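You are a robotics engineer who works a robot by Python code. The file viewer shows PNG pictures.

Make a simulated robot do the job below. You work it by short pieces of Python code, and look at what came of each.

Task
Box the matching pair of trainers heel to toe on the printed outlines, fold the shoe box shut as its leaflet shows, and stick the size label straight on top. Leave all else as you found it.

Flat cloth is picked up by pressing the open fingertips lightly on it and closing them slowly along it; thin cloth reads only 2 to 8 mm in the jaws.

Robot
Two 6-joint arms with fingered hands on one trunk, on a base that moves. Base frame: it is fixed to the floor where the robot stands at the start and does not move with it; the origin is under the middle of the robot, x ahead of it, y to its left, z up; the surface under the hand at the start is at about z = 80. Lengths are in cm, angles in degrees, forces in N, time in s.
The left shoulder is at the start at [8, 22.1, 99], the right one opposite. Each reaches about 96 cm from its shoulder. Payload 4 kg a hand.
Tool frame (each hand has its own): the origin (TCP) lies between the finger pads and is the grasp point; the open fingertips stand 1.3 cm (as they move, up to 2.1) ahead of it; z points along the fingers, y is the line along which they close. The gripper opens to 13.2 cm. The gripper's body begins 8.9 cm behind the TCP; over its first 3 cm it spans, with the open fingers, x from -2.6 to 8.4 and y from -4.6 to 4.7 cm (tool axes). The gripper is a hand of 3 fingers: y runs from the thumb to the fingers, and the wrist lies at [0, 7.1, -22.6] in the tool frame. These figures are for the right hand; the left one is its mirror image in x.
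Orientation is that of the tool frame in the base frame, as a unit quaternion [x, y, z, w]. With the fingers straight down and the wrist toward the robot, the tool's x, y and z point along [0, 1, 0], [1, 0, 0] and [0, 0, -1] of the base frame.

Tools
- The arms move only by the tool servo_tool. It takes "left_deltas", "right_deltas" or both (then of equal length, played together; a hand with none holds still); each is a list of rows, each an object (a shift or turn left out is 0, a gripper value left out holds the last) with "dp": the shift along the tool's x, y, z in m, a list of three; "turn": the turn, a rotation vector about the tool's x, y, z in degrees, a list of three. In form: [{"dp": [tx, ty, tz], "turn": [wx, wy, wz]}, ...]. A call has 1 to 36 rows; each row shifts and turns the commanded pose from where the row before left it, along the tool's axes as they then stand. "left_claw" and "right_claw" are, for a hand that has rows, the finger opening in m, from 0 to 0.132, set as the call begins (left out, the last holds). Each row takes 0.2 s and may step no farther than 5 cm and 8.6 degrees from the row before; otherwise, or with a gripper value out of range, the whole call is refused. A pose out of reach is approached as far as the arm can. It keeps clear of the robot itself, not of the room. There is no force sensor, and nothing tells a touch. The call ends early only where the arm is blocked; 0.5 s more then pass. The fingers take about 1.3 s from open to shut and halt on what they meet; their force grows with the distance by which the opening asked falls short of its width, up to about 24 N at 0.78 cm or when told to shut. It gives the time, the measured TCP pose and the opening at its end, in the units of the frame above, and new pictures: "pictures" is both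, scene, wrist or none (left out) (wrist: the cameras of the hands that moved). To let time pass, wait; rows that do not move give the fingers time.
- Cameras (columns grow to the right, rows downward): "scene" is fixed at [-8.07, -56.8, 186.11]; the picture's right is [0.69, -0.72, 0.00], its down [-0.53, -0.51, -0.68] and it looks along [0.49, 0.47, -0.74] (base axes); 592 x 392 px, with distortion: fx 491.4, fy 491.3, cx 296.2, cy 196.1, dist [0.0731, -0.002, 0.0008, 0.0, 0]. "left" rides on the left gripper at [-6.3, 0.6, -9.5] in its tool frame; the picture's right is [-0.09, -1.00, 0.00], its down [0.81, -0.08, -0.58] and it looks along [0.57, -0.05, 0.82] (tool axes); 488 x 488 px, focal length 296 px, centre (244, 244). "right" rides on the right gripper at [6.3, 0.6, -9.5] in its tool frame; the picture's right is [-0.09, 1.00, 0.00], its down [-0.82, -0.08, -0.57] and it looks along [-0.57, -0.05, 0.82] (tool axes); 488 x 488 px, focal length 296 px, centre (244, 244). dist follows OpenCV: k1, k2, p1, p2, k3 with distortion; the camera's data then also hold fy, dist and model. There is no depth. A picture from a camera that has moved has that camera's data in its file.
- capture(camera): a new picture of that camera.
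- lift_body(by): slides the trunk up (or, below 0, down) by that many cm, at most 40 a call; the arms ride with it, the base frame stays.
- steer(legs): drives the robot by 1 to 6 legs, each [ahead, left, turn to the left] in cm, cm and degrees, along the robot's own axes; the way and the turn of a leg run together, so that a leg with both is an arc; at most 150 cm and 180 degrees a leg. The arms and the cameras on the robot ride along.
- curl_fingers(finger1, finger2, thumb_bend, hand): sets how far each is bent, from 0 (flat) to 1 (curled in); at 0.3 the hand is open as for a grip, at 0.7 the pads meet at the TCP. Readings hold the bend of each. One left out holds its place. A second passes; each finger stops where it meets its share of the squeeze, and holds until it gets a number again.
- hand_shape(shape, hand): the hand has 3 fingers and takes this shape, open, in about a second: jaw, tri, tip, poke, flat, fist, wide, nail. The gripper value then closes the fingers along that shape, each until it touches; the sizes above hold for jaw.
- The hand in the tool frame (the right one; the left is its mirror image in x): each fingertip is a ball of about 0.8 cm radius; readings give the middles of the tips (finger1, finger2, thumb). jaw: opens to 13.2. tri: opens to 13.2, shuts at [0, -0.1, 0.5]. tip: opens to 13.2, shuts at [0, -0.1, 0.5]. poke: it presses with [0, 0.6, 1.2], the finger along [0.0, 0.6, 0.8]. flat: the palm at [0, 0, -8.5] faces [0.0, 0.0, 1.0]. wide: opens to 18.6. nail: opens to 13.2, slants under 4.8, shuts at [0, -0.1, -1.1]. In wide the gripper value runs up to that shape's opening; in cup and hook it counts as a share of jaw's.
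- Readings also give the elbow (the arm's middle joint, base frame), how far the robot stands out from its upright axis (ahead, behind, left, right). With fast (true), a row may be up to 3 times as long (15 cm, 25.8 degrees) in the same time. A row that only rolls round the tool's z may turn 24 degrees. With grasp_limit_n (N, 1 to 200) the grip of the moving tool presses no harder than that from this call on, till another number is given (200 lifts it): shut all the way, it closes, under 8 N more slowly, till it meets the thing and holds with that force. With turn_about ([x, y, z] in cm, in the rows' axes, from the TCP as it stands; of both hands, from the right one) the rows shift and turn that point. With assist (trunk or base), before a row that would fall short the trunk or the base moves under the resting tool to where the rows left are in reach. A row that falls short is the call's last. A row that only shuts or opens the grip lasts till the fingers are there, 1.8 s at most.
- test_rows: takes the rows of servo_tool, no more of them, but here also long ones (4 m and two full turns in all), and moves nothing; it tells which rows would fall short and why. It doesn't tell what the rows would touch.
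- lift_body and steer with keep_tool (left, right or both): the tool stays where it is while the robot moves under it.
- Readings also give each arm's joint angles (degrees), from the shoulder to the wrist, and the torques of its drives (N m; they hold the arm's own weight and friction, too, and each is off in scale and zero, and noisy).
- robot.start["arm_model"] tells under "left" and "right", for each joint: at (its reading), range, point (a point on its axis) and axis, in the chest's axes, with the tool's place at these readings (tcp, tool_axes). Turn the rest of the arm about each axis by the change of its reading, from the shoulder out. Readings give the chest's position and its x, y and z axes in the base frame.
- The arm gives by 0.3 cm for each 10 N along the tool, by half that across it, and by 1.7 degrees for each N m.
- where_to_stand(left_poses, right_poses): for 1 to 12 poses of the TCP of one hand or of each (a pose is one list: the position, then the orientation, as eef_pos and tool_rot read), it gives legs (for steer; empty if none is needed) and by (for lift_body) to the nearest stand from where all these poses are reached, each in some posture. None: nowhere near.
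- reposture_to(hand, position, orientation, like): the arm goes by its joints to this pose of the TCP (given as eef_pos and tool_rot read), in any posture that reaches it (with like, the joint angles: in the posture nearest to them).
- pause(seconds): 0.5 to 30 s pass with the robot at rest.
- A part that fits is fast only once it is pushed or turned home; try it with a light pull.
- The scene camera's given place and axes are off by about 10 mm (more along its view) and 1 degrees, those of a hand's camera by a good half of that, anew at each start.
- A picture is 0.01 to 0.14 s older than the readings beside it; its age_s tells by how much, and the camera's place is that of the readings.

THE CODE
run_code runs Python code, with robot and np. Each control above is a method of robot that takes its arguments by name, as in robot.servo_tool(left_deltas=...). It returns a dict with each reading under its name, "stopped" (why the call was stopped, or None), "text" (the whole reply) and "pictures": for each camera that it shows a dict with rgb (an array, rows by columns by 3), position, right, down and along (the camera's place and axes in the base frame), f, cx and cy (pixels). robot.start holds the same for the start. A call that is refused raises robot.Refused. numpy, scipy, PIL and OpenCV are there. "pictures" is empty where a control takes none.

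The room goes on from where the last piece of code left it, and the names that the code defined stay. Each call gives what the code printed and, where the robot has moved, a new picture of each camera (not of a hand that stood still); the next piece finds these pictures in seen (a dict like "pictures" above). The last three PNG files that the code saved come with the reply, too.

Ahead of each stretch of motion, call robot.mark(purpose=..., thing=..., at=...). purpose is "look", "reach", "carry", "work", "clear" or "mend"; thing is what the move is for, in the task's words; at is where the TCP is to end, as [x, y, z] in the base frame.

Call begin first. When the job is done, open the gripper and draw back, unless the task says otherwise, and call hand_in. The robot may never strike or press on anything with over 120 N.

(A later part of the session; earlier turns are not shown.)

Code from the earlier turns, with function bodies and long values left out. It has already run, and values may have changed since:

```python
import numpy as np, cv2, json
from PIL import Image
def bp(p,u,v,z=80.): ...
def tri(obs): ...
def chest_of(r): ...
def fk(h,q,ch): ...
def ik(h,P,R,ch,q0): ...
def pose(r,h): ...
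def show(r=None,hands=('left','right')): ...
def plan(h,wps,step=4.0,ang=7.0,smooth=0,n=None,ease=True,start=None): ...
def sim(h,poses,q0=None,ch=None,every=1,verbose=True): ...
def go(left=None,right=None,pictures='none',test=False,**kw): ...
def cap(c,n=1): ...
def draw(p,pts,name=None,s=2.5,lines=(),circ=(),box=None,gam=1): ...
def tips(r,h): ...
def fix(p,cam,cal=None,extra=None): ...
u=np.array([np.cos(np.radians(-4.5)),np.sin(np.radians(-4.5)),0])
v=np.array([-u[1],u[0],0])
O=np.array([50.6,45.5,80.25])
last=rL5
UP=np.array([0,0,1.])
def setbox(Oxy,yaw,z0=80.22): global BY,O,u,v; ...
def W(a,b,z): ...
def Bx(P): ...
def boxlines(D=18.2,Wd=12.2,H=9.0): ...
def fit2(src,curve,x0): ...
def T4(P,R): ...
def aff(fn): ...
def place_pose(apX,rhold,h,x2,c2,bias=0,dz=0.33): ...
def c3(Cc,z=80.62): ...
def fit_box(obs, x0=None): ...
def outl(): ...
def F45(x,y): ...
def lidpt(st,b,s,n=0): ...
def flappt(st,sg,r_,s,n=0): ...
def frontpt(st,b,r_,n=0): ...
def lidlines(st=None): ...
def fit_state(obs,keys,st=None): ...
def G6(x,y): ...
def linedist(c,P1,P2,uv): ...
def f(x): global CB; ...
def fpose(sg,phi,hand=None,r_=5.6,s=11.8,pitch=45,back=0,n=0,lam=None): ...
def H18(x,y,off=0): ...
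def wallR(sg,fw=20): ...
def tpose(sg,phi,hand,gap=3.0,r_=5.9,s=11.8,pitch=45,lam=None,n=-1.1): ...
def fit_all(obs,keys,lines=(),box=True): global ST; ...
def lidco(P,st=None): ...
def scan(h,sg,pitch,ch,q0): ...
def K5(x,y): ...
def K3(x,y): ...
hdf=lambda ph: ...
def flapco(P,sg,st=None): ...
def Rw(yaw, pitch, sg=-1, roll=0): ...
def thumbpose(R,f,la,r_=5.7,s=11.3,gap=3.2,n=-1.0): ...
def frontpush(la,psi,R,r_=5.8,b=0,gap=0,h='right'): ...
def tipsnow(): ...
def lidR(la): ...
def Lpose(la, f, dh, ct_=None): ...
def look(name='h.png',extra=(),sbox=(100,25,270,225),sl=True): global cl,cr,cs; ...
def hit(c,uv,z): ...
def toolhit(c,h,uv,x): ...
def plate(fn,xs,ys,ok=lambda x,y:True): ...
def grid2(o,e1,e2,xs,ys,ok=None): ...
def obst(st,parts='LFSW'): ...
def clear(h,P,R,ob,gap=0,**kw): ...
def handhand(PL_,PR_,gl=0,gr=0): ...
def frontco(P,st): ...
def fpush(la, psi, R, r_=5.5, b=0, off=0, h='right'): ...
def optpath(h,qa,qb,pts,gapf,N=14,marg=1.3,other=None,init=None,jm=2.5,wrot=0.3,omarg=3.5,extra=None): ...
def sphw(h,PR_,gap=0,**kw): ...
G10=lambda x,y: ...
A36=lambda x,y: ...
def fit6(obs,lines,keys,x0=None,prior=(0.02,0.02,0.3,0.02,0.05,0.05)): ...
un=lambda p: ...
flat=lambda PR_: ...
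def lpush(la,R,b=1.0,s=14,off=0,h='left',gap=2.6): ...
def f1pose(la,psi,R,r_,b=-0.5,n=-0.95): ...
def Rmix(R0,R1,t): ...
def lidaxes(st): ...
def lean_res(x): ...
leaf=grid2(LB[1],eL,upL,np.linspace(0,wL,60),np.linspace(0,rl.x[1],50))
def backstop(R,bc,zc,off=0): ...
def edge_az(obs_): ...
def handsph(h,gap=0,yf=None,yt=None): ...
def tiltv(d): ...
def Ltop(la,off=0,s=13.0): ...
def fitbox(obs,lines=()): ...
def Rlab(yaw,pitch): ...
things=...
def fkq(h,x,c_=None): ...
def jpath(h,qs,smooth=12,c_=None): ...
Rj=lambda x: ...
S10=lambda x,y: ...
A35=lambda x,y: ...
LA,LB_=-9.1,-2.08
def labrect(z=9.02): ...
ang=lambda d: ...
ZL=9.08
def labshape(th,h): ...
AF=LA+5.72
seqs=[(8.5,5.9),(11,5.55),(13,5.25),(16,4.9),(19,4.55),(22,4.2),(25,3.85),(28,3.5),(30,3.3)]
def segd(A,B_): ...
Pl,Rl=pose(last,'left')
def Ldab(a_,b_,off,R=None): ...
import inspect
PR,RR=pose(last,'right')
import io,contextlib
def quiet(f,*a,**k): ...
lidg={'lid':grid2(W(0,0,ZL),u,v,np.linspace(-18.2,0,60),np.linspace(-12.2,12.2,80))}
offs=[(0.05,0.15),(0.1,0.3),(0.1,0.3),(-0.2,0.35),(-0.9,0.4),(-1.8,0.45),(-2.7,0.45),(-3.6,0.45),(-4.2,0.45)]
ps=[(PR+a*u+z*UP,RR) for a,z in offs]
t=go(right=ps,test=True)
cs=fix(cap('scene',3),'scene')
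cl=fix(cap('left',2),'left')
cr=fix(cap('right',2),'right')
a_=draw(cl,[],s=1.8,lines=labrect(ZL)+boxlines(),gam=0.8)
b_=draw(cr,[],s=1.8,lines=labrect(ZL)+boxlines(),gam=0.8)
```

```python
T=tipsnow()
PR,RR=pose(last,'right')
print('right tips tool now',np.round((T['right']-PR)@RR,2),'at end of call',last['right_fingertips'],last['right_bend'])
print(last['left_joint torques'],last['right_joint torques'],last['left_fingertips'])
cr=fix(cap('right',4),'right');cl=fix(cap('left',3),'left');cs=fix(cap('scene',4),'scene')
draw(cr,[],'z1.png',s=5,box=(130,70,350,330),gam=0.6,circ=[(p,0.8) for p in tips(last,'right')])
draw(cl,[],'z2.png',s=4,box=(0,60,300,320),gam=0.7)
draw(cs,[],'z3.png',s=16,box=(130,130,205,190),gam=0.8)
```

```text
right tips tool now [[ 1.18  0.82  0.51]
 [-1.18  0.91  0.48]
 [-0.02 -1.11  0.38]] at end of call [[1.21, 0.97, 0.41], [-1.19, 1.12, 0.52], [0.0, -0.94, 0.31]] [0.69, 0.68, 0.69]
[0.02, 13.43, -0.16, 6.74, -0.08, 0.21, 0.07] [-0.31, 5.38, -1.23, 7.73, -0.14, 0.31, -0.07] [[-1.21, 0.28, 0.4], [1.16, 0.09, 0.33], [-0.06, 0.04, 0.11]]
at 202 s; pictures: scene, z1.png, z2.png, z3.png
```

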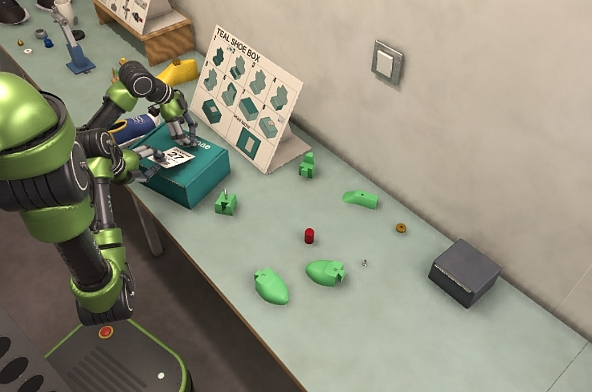

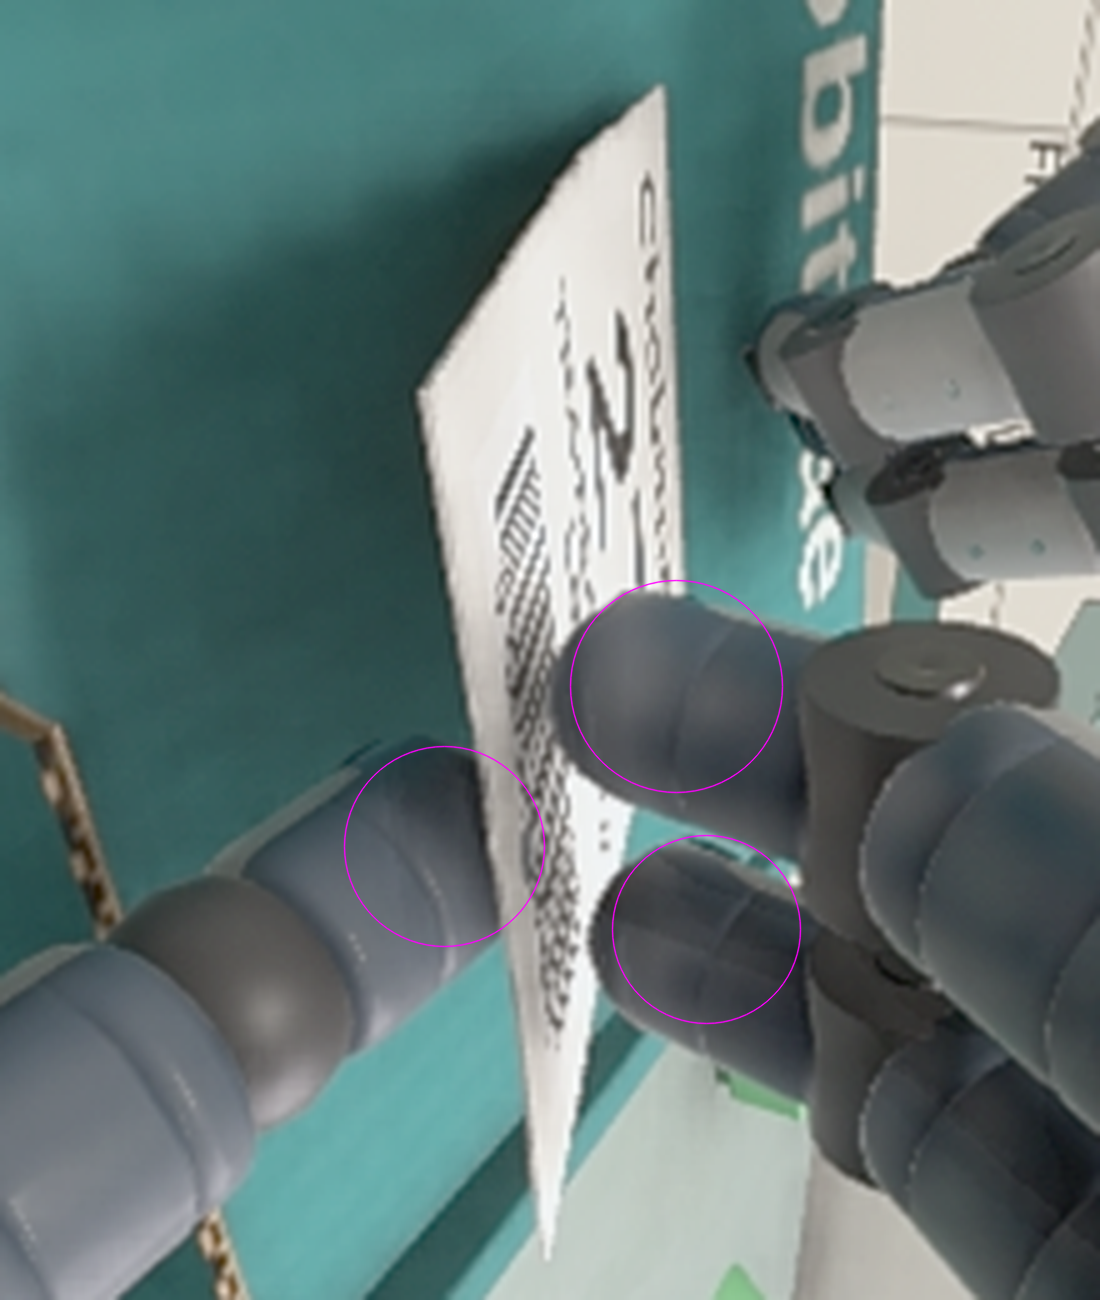

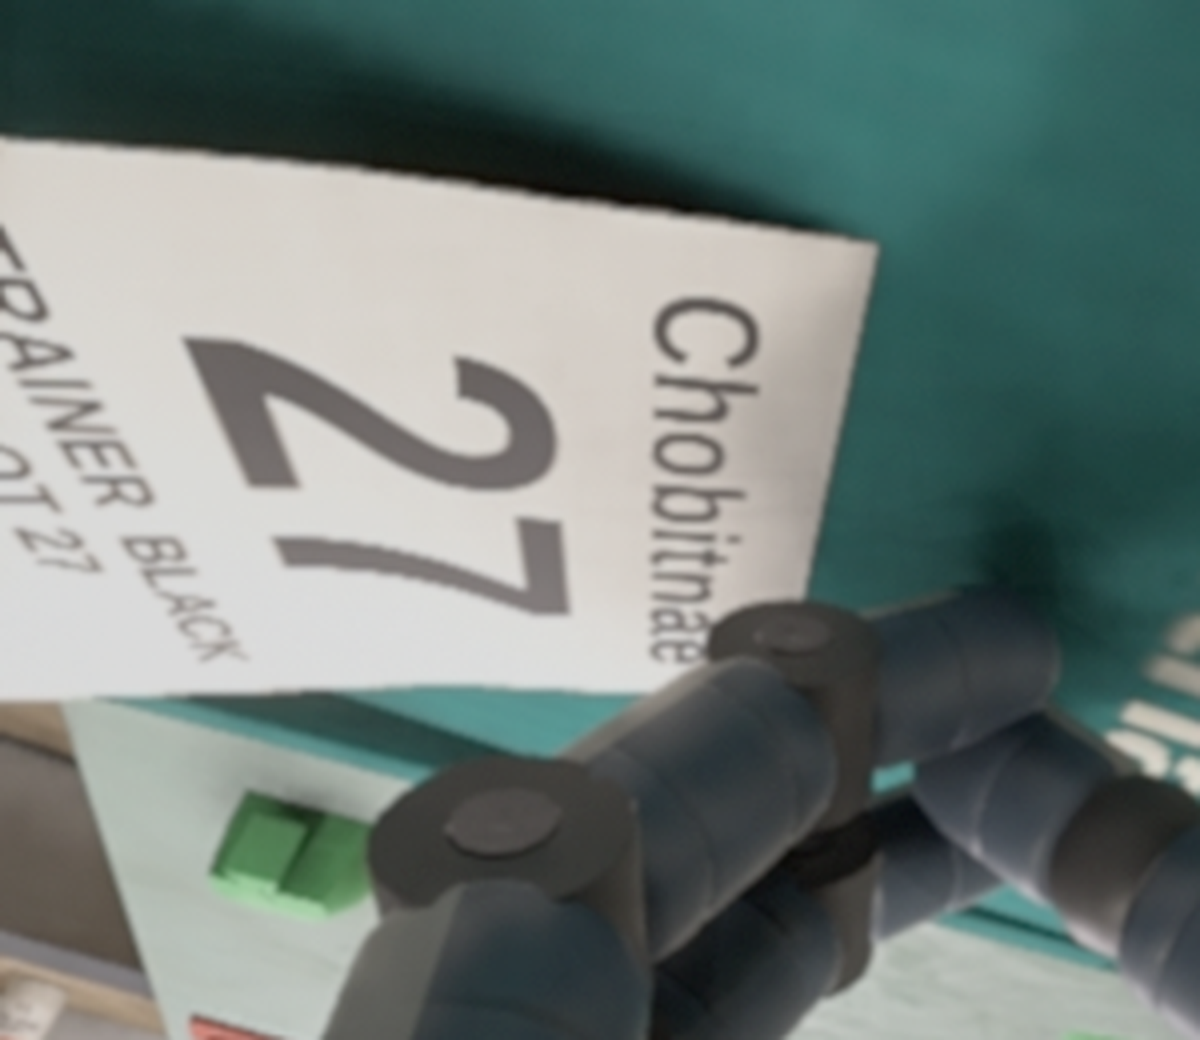

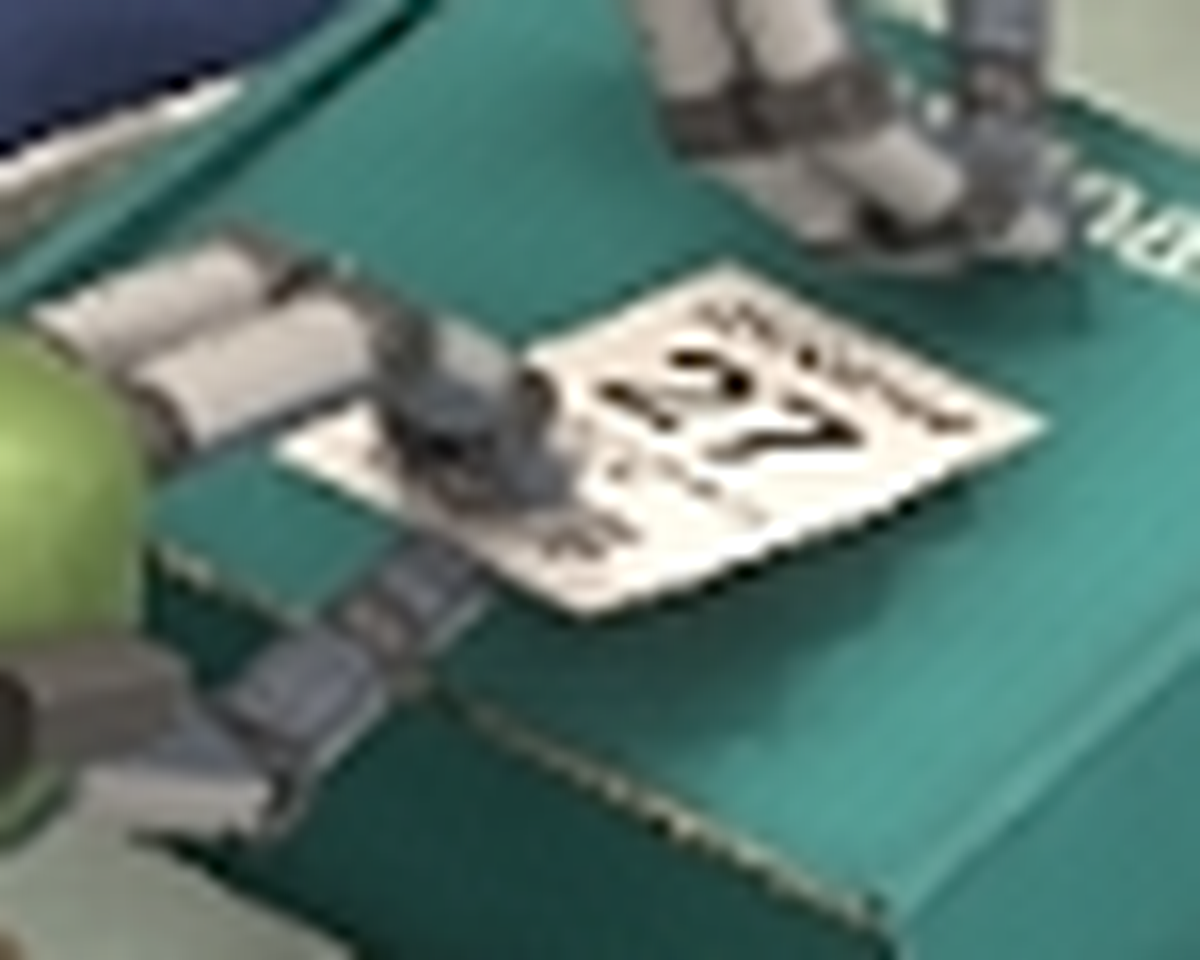

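```python
import linecache
fn=tipsnow.__code__.co_filename;print(fn, Ldab.__code__.co_filename)
keys=[k for k in linecache.cache if k.startswith('<') or 'piece' in k or 'code' in k]
print(len(keys),keys[-20:])
```

```text
code91 code151
162 ['code142', 'code143', 'code144', 'code145', 'code146', 'code147', 'code148', 'code149', 'code150', 'code151', 'code152', 'code153', 'code154', 'code155', 'code156', 'code157', 'code158', 'code159', 'code160', 'code161']
at 202 s; pictures: none, as the robot has not moved
```

```python
Z1=lambda x,y:(130+x/5,70+y/5);Z2=lambda x,y:(x/4,60+y/4);Z3=lambda x,y:(130+x/16,130+y/16)
P,R=pose(last,'right');Xs={}
for k,ob_ in {'BL':[(cl,*Z2(878,244)),(cr,*Z1(664,85)),(cs,*Z3(727,262))],'FL':[(cr,*Z1(417,390)),(cs,*Z3(272,445))],'FR':[(cs,*Z3(590,617)),(cr,*Z1(547,1265))]}.items():
    X,e=tri(ob_);Xs[k]=X;print(k,Bx(X),((X-P)@R).round(2),e)
print('BR',Bx(bp(cs,*Z3(1052,425),O[2]+ZL)))
# straightness of the left edge in the left camera
im=cl['rgb'].astype(float).mean(2)
pts=[]
for x in range(2,216,10):
    col=im[70:135,x];g=np.diff(col);i=g.argmax();w_=g[max(i-2,0):i+3].clip(0);pts.append((x,70+0.5+(np.arange(max(i-2,0),i+3)*w_).sum()/w_.sum()))
pts=np.array(pts);out=[]
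for x,y in pts:
    d=cl['along']+cl['right']*(x-244)/cl['f']+cl['down']*(y-244)/cl['f'];o=cl['position']
    b0=Bx(Xs['BL'])[1];t=(b0-Bx(o)[1])/(d@v);out.append(Bx(o+t*d))
print(np.round(out,2))
```

```text
BL [-7.2   1.65  8.81] [ 3.93  1.61 10.6 ] [array([-2.1, -1.8]), array([ 0.4, -0.6]), array([ 0.3, -0. ])]
FL [-17.8    1.72  12.44] [ 3.82 -0.54 -0.39] [array([ 0., -0.]), array([-0.,  0.])]
FR [-18.19  -5.92  12.7 ] [-3.83 -0.49 -0.74] [array([ 0., -0.]), array([-0.1,  0.1])]
BR [-7.61 -6.31  9.08]
[[-12.79   1.65  10.55]
 [-12.59   1.65  10.46]
 [-12.37   1.65  10.38]
 [-12.14   1.65  10.3 ]
 [-11.92   1.65  10.21]
 [-11.69   1.65  10.13]
 [-11.46   1.65  10.03]
 [-11.21   1.65   9.96]
 [-10.97   1.65   9.88]
 [-10.71   1.65   9.81]
 [-10.46   1.65   9.73]
 [-10.2    1.65   9.66]
 [ -9.93   1.65   9.6 ]
 [ -9.66   1.65   9.53]
 [ -9.38   1.65   9.46]
 [ -9.11   1.65   9.38]
 [ -8.83   1.65   9.3 ]
 [ -8.54   1.65   9.22]
 [ -8.25   1.65   9.14]
 [ -7.96   1.65   9.06]
 [ -7.66   1.65   8.98]
 [ -7.35   1.65   8.91]]
at 202 s; pictures: none, as the robot has not moved
```

```python
O_old=O.copy()
O=O_old-0.48*u
a_=draw(cl,[],s=1.8,lines=labrect(ZL)+boxlines(),gam=0.8);b_=draw(cr,[],s=1.8,lines=labrect(ZL)+boxlines(),gam=0.8)
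Image.fromarray(np.hstack([a_,b_])).save('h.png')
draw(cs,[],'s2.png',s=8,box=(105,105,235,225),gam=0.8,lines=labrect(ZL)+boxlines())
ch=chest_of(last)
PR,RR=pose(last,'right');PL,RL=pose(last,'left')
print(Bx(PR),Bx(PL))
for th,h_ in [(30,3.65),(25,4.5),(20,5.4),(15,6.2),(12,6.4),(9,6.3)]+seqs:
    print(th,h_,labshape(th,h_))
```

```text
[-16.77  -2.11  12.73] [-4.36 -2.87 10.73]
30 3.65 (np.float64(9.643707639718546), np.float64(9.73884466404229e-08), array([21.8,  9.8]))
25 4.5 (np.float64(9.418686144104111), np.float64(6.9557859472269e-08), array([27.4, 21.1]))
20 5.4 (np.float64(8.919561240484143), np.float64(4.2235370756316115e-09), array([33.9, 33.8]))
15 6.2 (np.float64(8.669917117277201), np.float64(0.5683202746569282), array([36.3, 40. ]))
12 6.4 (np.float64(8.910425000143377), np.float64(1.1707283644773572), array([33.8, 37.6]))
9 6.3 (np.float64(9.1334480490429), np.float64(1.4854810559823255), array([31.3, 35.2]))
8.5 5.9 (np.float64(9.16894434324567), np.float64(1.155870443195436), array([30.8, 34.8]))
11 5.55 (np.float64(8.984855725154112), np.float64(0.45493583221672473), array([33. , 36.8]))
13 5.25 (np.float64(8.91669330125028), np.float64(1.0041153039708206e-05), array([33.8, 37.1]))
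16 4.9 (np.float64(9.194960333565309), np.float64(2.5908871936763944e-08), array([30.9, 31.2]))
19 4.55 (np.float64(9.407921059856736), np.float64(1.477381384784593e-06), array([28.2, 25.5]))
22 4.2 (np.float64(9.563039164969325), np.float64(8.119754131286072e-07), array([25.6, 20. ]))
25 3.85 (np.float64(9.6657458019025), np.float64(5.4880490374387136e-08), array([23.2, 14.7]))
28 3.5 (np.float64(9.72051064833342), np.float64(5.6304613194058106e-08), array([20.9,  9.6]))
30 3.3 (np.float64(9.725266957202514), np.float64(2.425597500632648e-09), array([19.6,  6.5]))
at 202 s; pictures: h.png, s2.png
```

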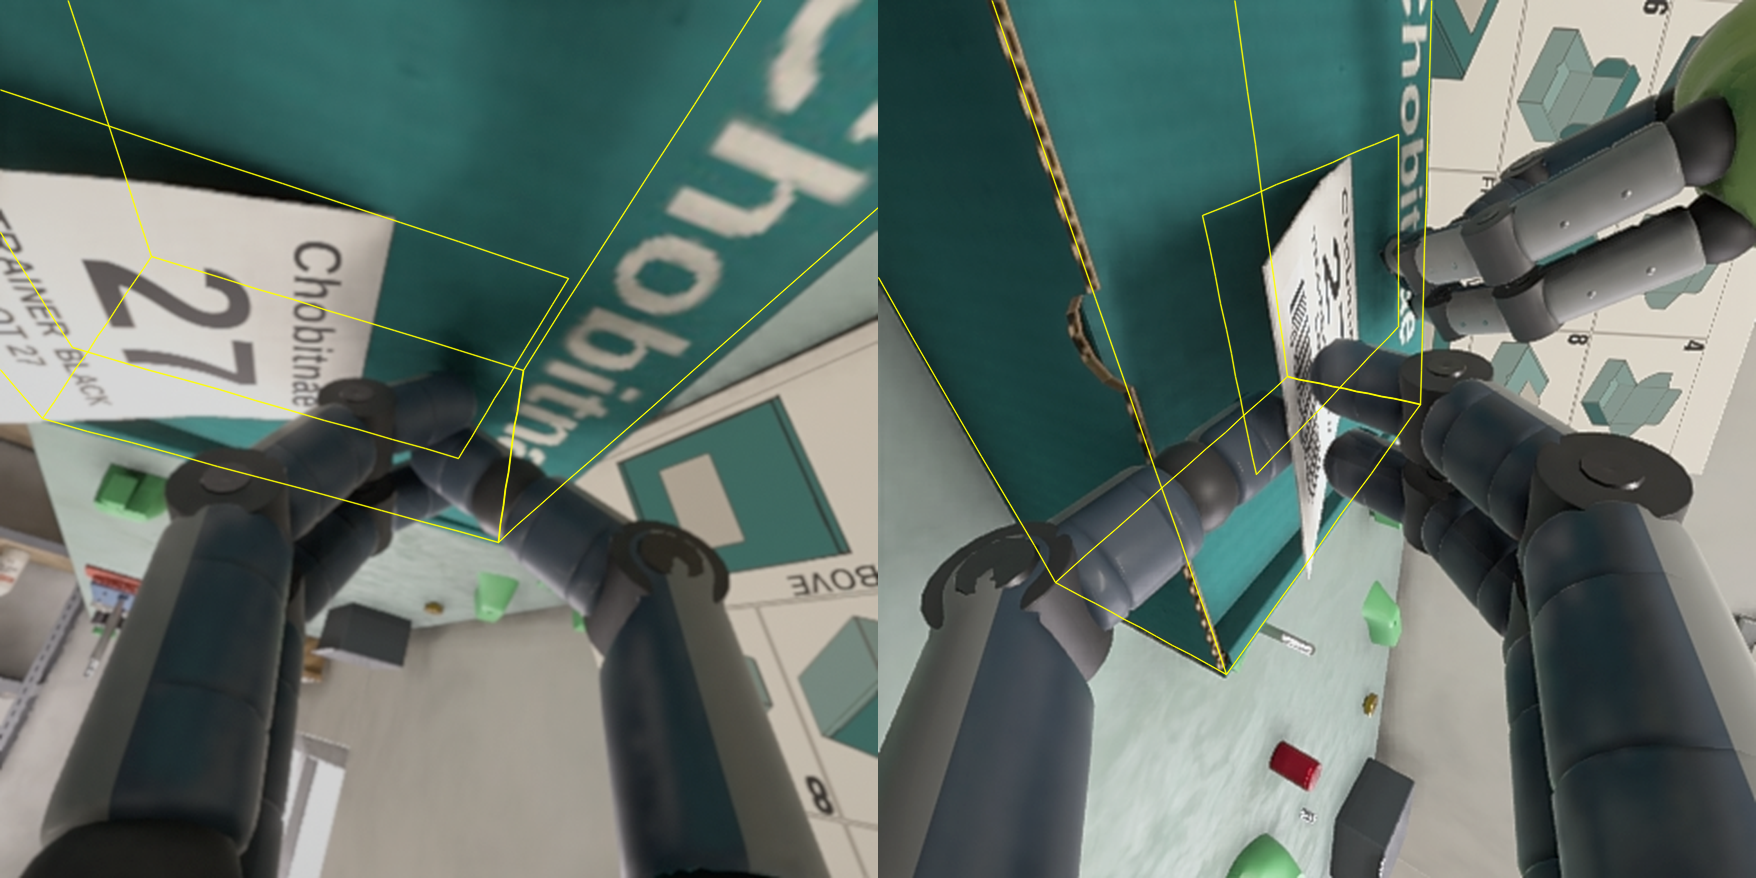

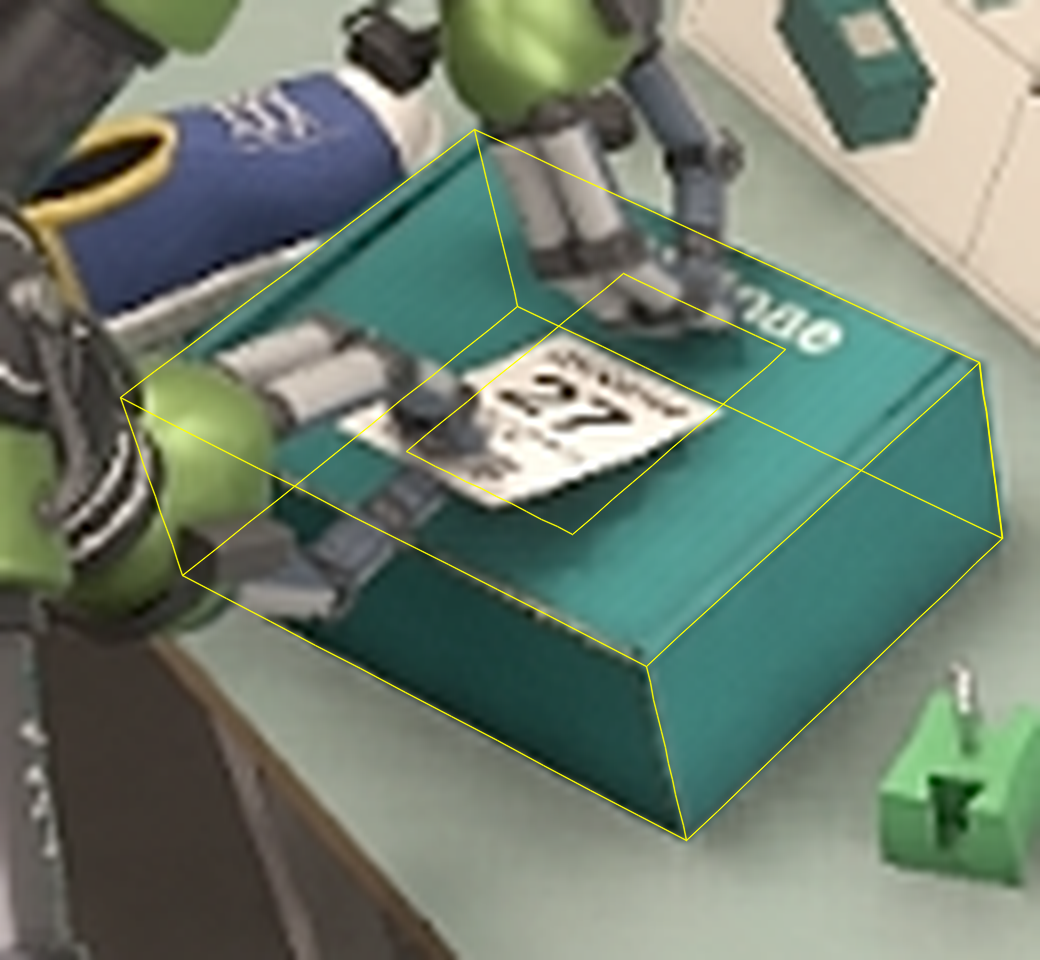

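```python
Lh=Ldab(AF-1.75,LB_+0.1,2.0)
Lup=(Lh[0]+UP*1.8+u*1.6,Rl)
Ry=lambda th:Rlab(BY-0.95,th)
wr=[(W(-16.3,-2.05,ZL+4.7),Ry(24)),(W(-15.6,-2.0,ZL+5.7),Ry(17)),(W(-14.6,-1.98,ZL+6.15),Ry(12)),(W(AF-8.99-0.06,LB_+0.13,ZL+5.8),Ry(11))]
PRr=[(PR,RR)]*4+plan('right',wr,n=9,smooth=1)
PLr=plan('left',[(PL+UP*1.5,RL),Lup],n=7,smooth=1);PLr+= [PLr[-1]]*(len(PRr)-len(PLr))
lidg={'lid':grid2(W(0,0,ZL),u,v,np.linspace(-18.2,0,60),np.linspace(-12.2,12.2,80))}
q1=np.array(last['left_joint angles']);qr=np.array(last['right_joint angles'])
for i in range(len(PRr)):
    q1,e=ik('left',*PLr[i],ch,q1);qr,e2=ik('right',*PRr[i],ch,qr);pl_=fk('left',q1,ch)[2];pr_=fk('right',qr,ch)[2]
    print(i,np.round(Bx(PRr[i][0]),1),handhand(PLr[i],PRr[i]),'fa %.1f'%segd((pl_[3],pl_[5]),(pr_[5],pr_[6])),clear('right',*PRr[i],lidg,yf=0.68,yt=0.51),round(e,2),round(e2,2))
print(clear('left',*Lup,{'leaf':leaf}))
t=go(PLr,PRr,test=True);print(t[:100])
```

```text
0 [-16.8  -2.1  12.7] (6.8, 'f1.2', 'f1.0') fa 15.2 {'lid': (1.26, 'th.1')} 0.0 0.0
1 [-16.8  -2.1  12.7] (6.9, 'f1.2', 'f1.1') fa 15.2 {'lid': (1.26, 'th.1')} 0.0 0.0
2 [-16.8  -2.1  12.7] (7.1, 'f1.2', 'f1.1') fa 15.2 {'lid': (1.26, 'th.1')} 0.0 0.0
3 [-16.8  -2.1  12.7] (7.4, 'f1.2', 'f1.1') fa 15.3 {'lid': (1.26, 'th.1')} 0.0 0.0
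4 [-16.7  -2.1  13. ] (7.7, 'f1.2', 'f1.1') fa 15.4 {'lid': (1.42, 'th.1')} 0.0 0.0
5 [-16.5  -2.1  13.4] (7.9, 'f1.2', 'f1.1') fa 15.5 {'lid': (1.76, 'th.1')} 0.0 0.0
6 [-16.2  -2.   13.9] (7.9, 'f1.2', 'f1.1') fa 15.6 {'lid': (2.06, 'th.1')} 0.0 0.0
7 [-16.   -2.   14.2] (7.7, 'f1.2', 'f1.0') fa 15.7 {'lid': (2.29, 'th.1')} 0.0 0.0
8 [-15.7  -2.   14.6] (7.4, 'f1.2', 'f1.0') fa 15.7 {'lid': (2.44, 'th.1')} 0.0 0.0
9 [-15.3  -2.   14.9] (6.9, 'f1.2', 'f1.0') fa 15.7 {'lid': (2.46, 'th.1')} 0.0 0.0
10 [-14.6  -2.   15.1] (6.3, 'f1.2', 'f1') fa 15.6 {'lid': (2.25, 'th.2')} 0.0 0.0
11 [-13.2  -2.   15. ] (4.9, 'f1.2', 'f1.0') fa 15.3 {'lid': (1.78, 'th.2')} 0.0 0.0
12 [-12.4  -2.   14.9] (4.3, 'f1.2', 'f1.0') fa 15.1 {'lid': (1.64, 'th.2')} 0.0 0.0
{'leaf': (16.25, 'th.2')}
every row is in reach
left fingertips at the last pose, as now bent (base frame): [[47.6, 41.9, 93.8
at 202 s; pictures: scene
```

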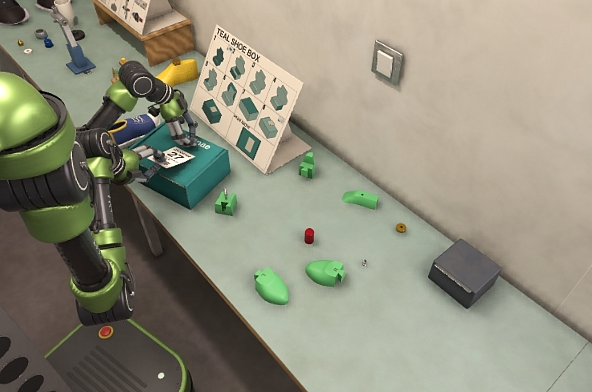

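```python
robot.mark(purpose='mend',thing='size label',at=[round(float(x),1) for x in PRr[-1][0]])
PLr=plan('left',[(PL+UP*1.5,RL),Lup],n=5,smooth=1)
r=go(PLr,[(PR,RR)]*5,right_claw=0.0)
show();print(last['right_fingertips'],last['right_bend'])
cs=fix(cap('scene',3),'scene');cl=fix(cap('left',2),'left');cr=fix(cap('right',2),'right')
a_=draw(cl,[],s=1.8,lines=labrect(ZL),gam=0.8);b_=draw(cr,[],s=1.8,lines=labrect(ZL),gam=0.8)
Image.fromarray(np.hstack([a_,b_])).save('h.png')
draw(cs,[],'s2.png',s=8,box=(105,105,235,225),gam=0.8,lines=labrect(ZL))
```

```text
left P [48.14, 41.06, 94.57] z [0.03, -0.47, -0.88] y [-0.92, -0.35, 0.15] w 0.02 q [ -17.5   21.1  108.9    2.8  -90.7 -139. ]
right P [34.73, 38.86, 92.93] z [0.85, 0.18, -0.5] y [0.49, 0.11, 0.87] w 0.17 q [ -46.8   -6.8  134.5  -15.6 -112.6   37. ]
base [-8.61, 31.99, 10.0] chest [-8.43, 32.04, 130.05] t 203.9
[[1.14, 0.53, 0.42], [-1.17, 0.6, 0.37], [-0.01, -0.67, 0.15]] [0.71, 0.71, 0.74]
at 204 s; pictures: scene, left, h.png, s2.png
```

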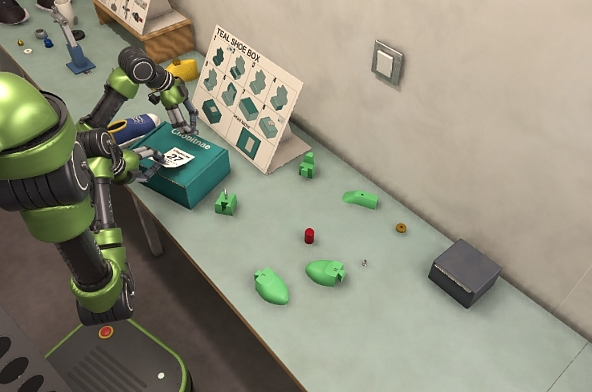

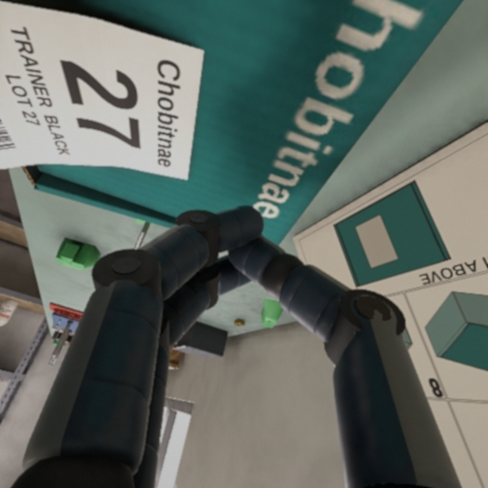

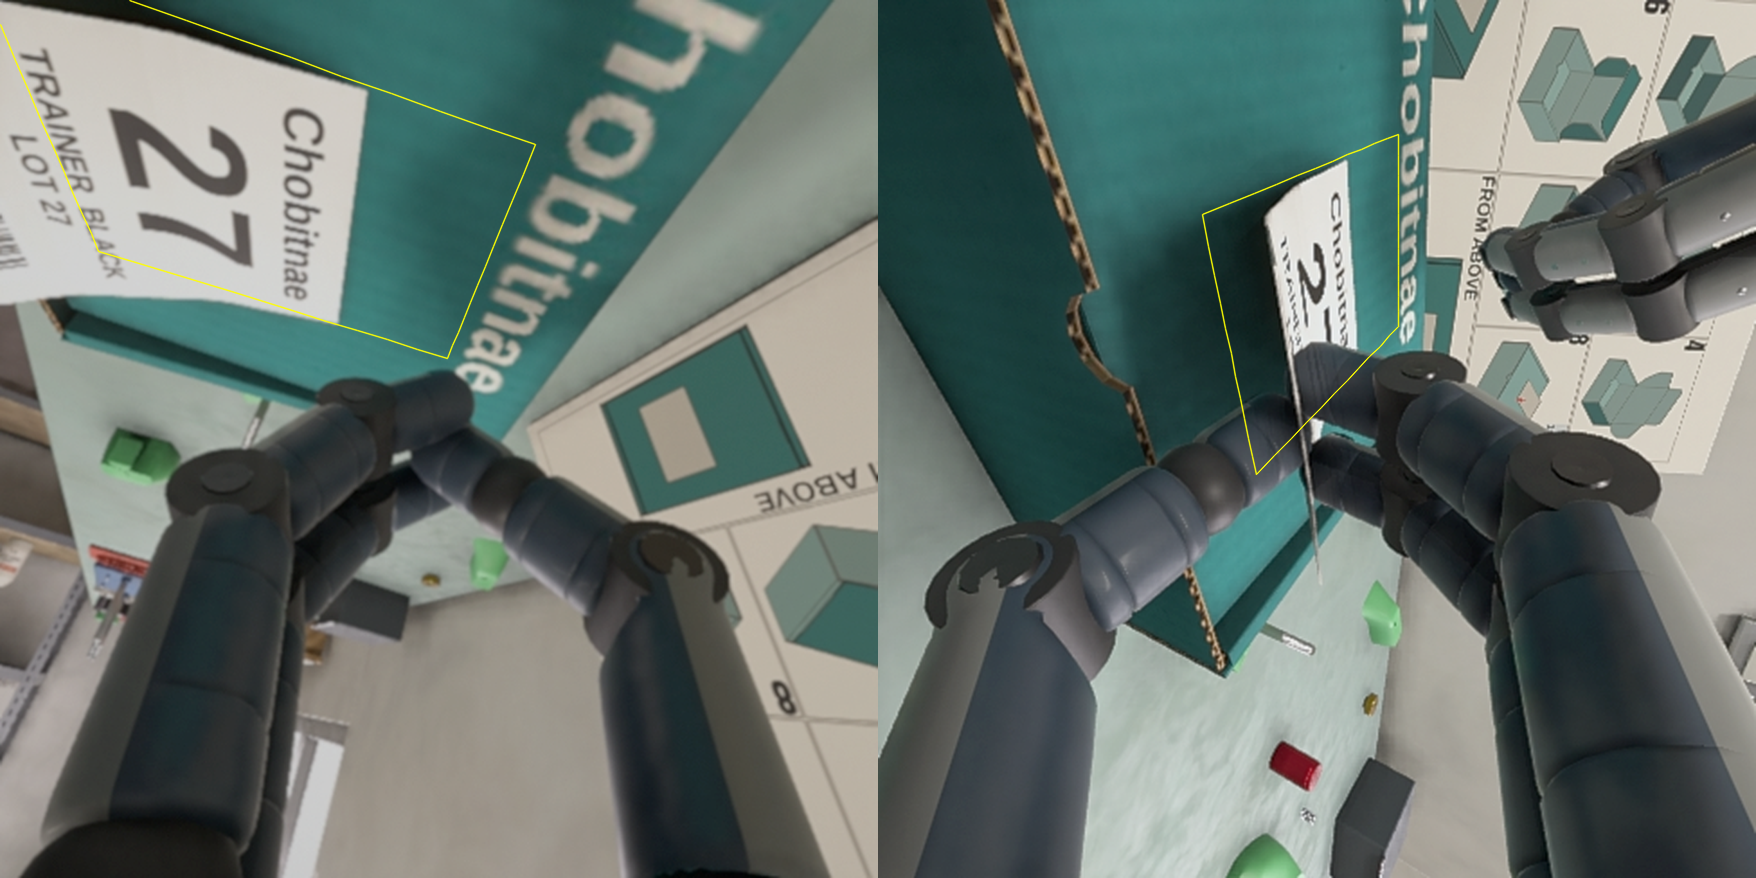

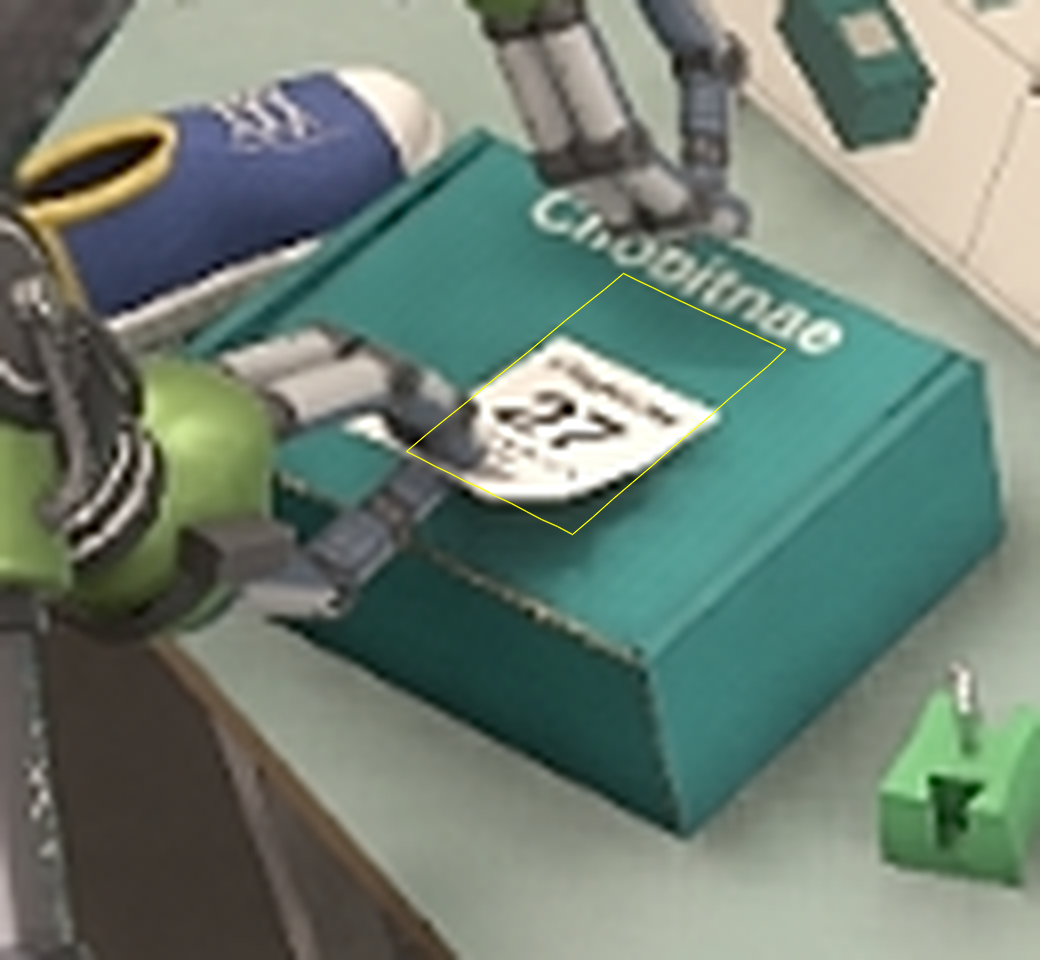

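```python
PR,RR=pose(last,'right')
wr=[(W(-16.3,-2.05,ZL+4.7),Ry(24)),(W(-15.7,-2.0,ZL+5.8),Ry(16)),(W(-14.7,-1.98,ZL+6.3),Ry(10)),(W(-12.45,LB_+0.13,ZL+6.0),Ry(9))]
PRr=plan('right',wr,n=10,smooth=1)
print([clear('right',*p,lidg,yf=0.6,yt=0.67)['lid'][0] for p in PRr])
t=go(right=PRr,test=True);assert t.startswith('every row')
robot.mark(purpose='mend',thing='size label',at=[round(float(x),1) for x in PRr[-1][0]])
r=go(right=PRr)
show();print(last['right_fingertips'],Bx(pose(last,'right')[0]))
cs=fix(cap('scene',5),'scene');cl=fix(cap('left',3),'left');cr=fix(cap('right',3),'right')
draw(cl,[],'a.png',s=2.5,lines=labrect(ZL));draw(cs,[],'s1.png',s=10,box=(105,105,235,225),lines=labrect(ZL));draw(cr,[],'b.png',s=2.5,lines=labrect(ZL))
```

```text
[1.31, 1.64, 1.97, 2.17, 2.35, 2.45, 2.4, 2.16, 1.73, 1.61]
left P [48.15, 41.05, 94.58] z [0.03, -0.47, -0.88] y [-0.92, -0.35, 0.15] w 0.02 q [ -17.5   21.2  108.9    2.8  -90.7 -139. ]
right P [38.89, 39.89, 95.16] z [0.97, 0.2, -0.16] y [0.15, 0.03, 0.99] w 0.17 q [-48.2 -11.2 130.1 -28.5 -88.1  39.6]
base [-8.61, 31.99, 10.0] chest [-8.43, 32.03, 130.05] t 206.4
[[1.14, 0.53, 0.42], [-1.17, 0.6, 0.37], [-0.01, -0.67, 0.15]] [-12.46  -2.03  14.94]
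at 206 s; pictures: scene, right, a.png, s1.png, b.png
```

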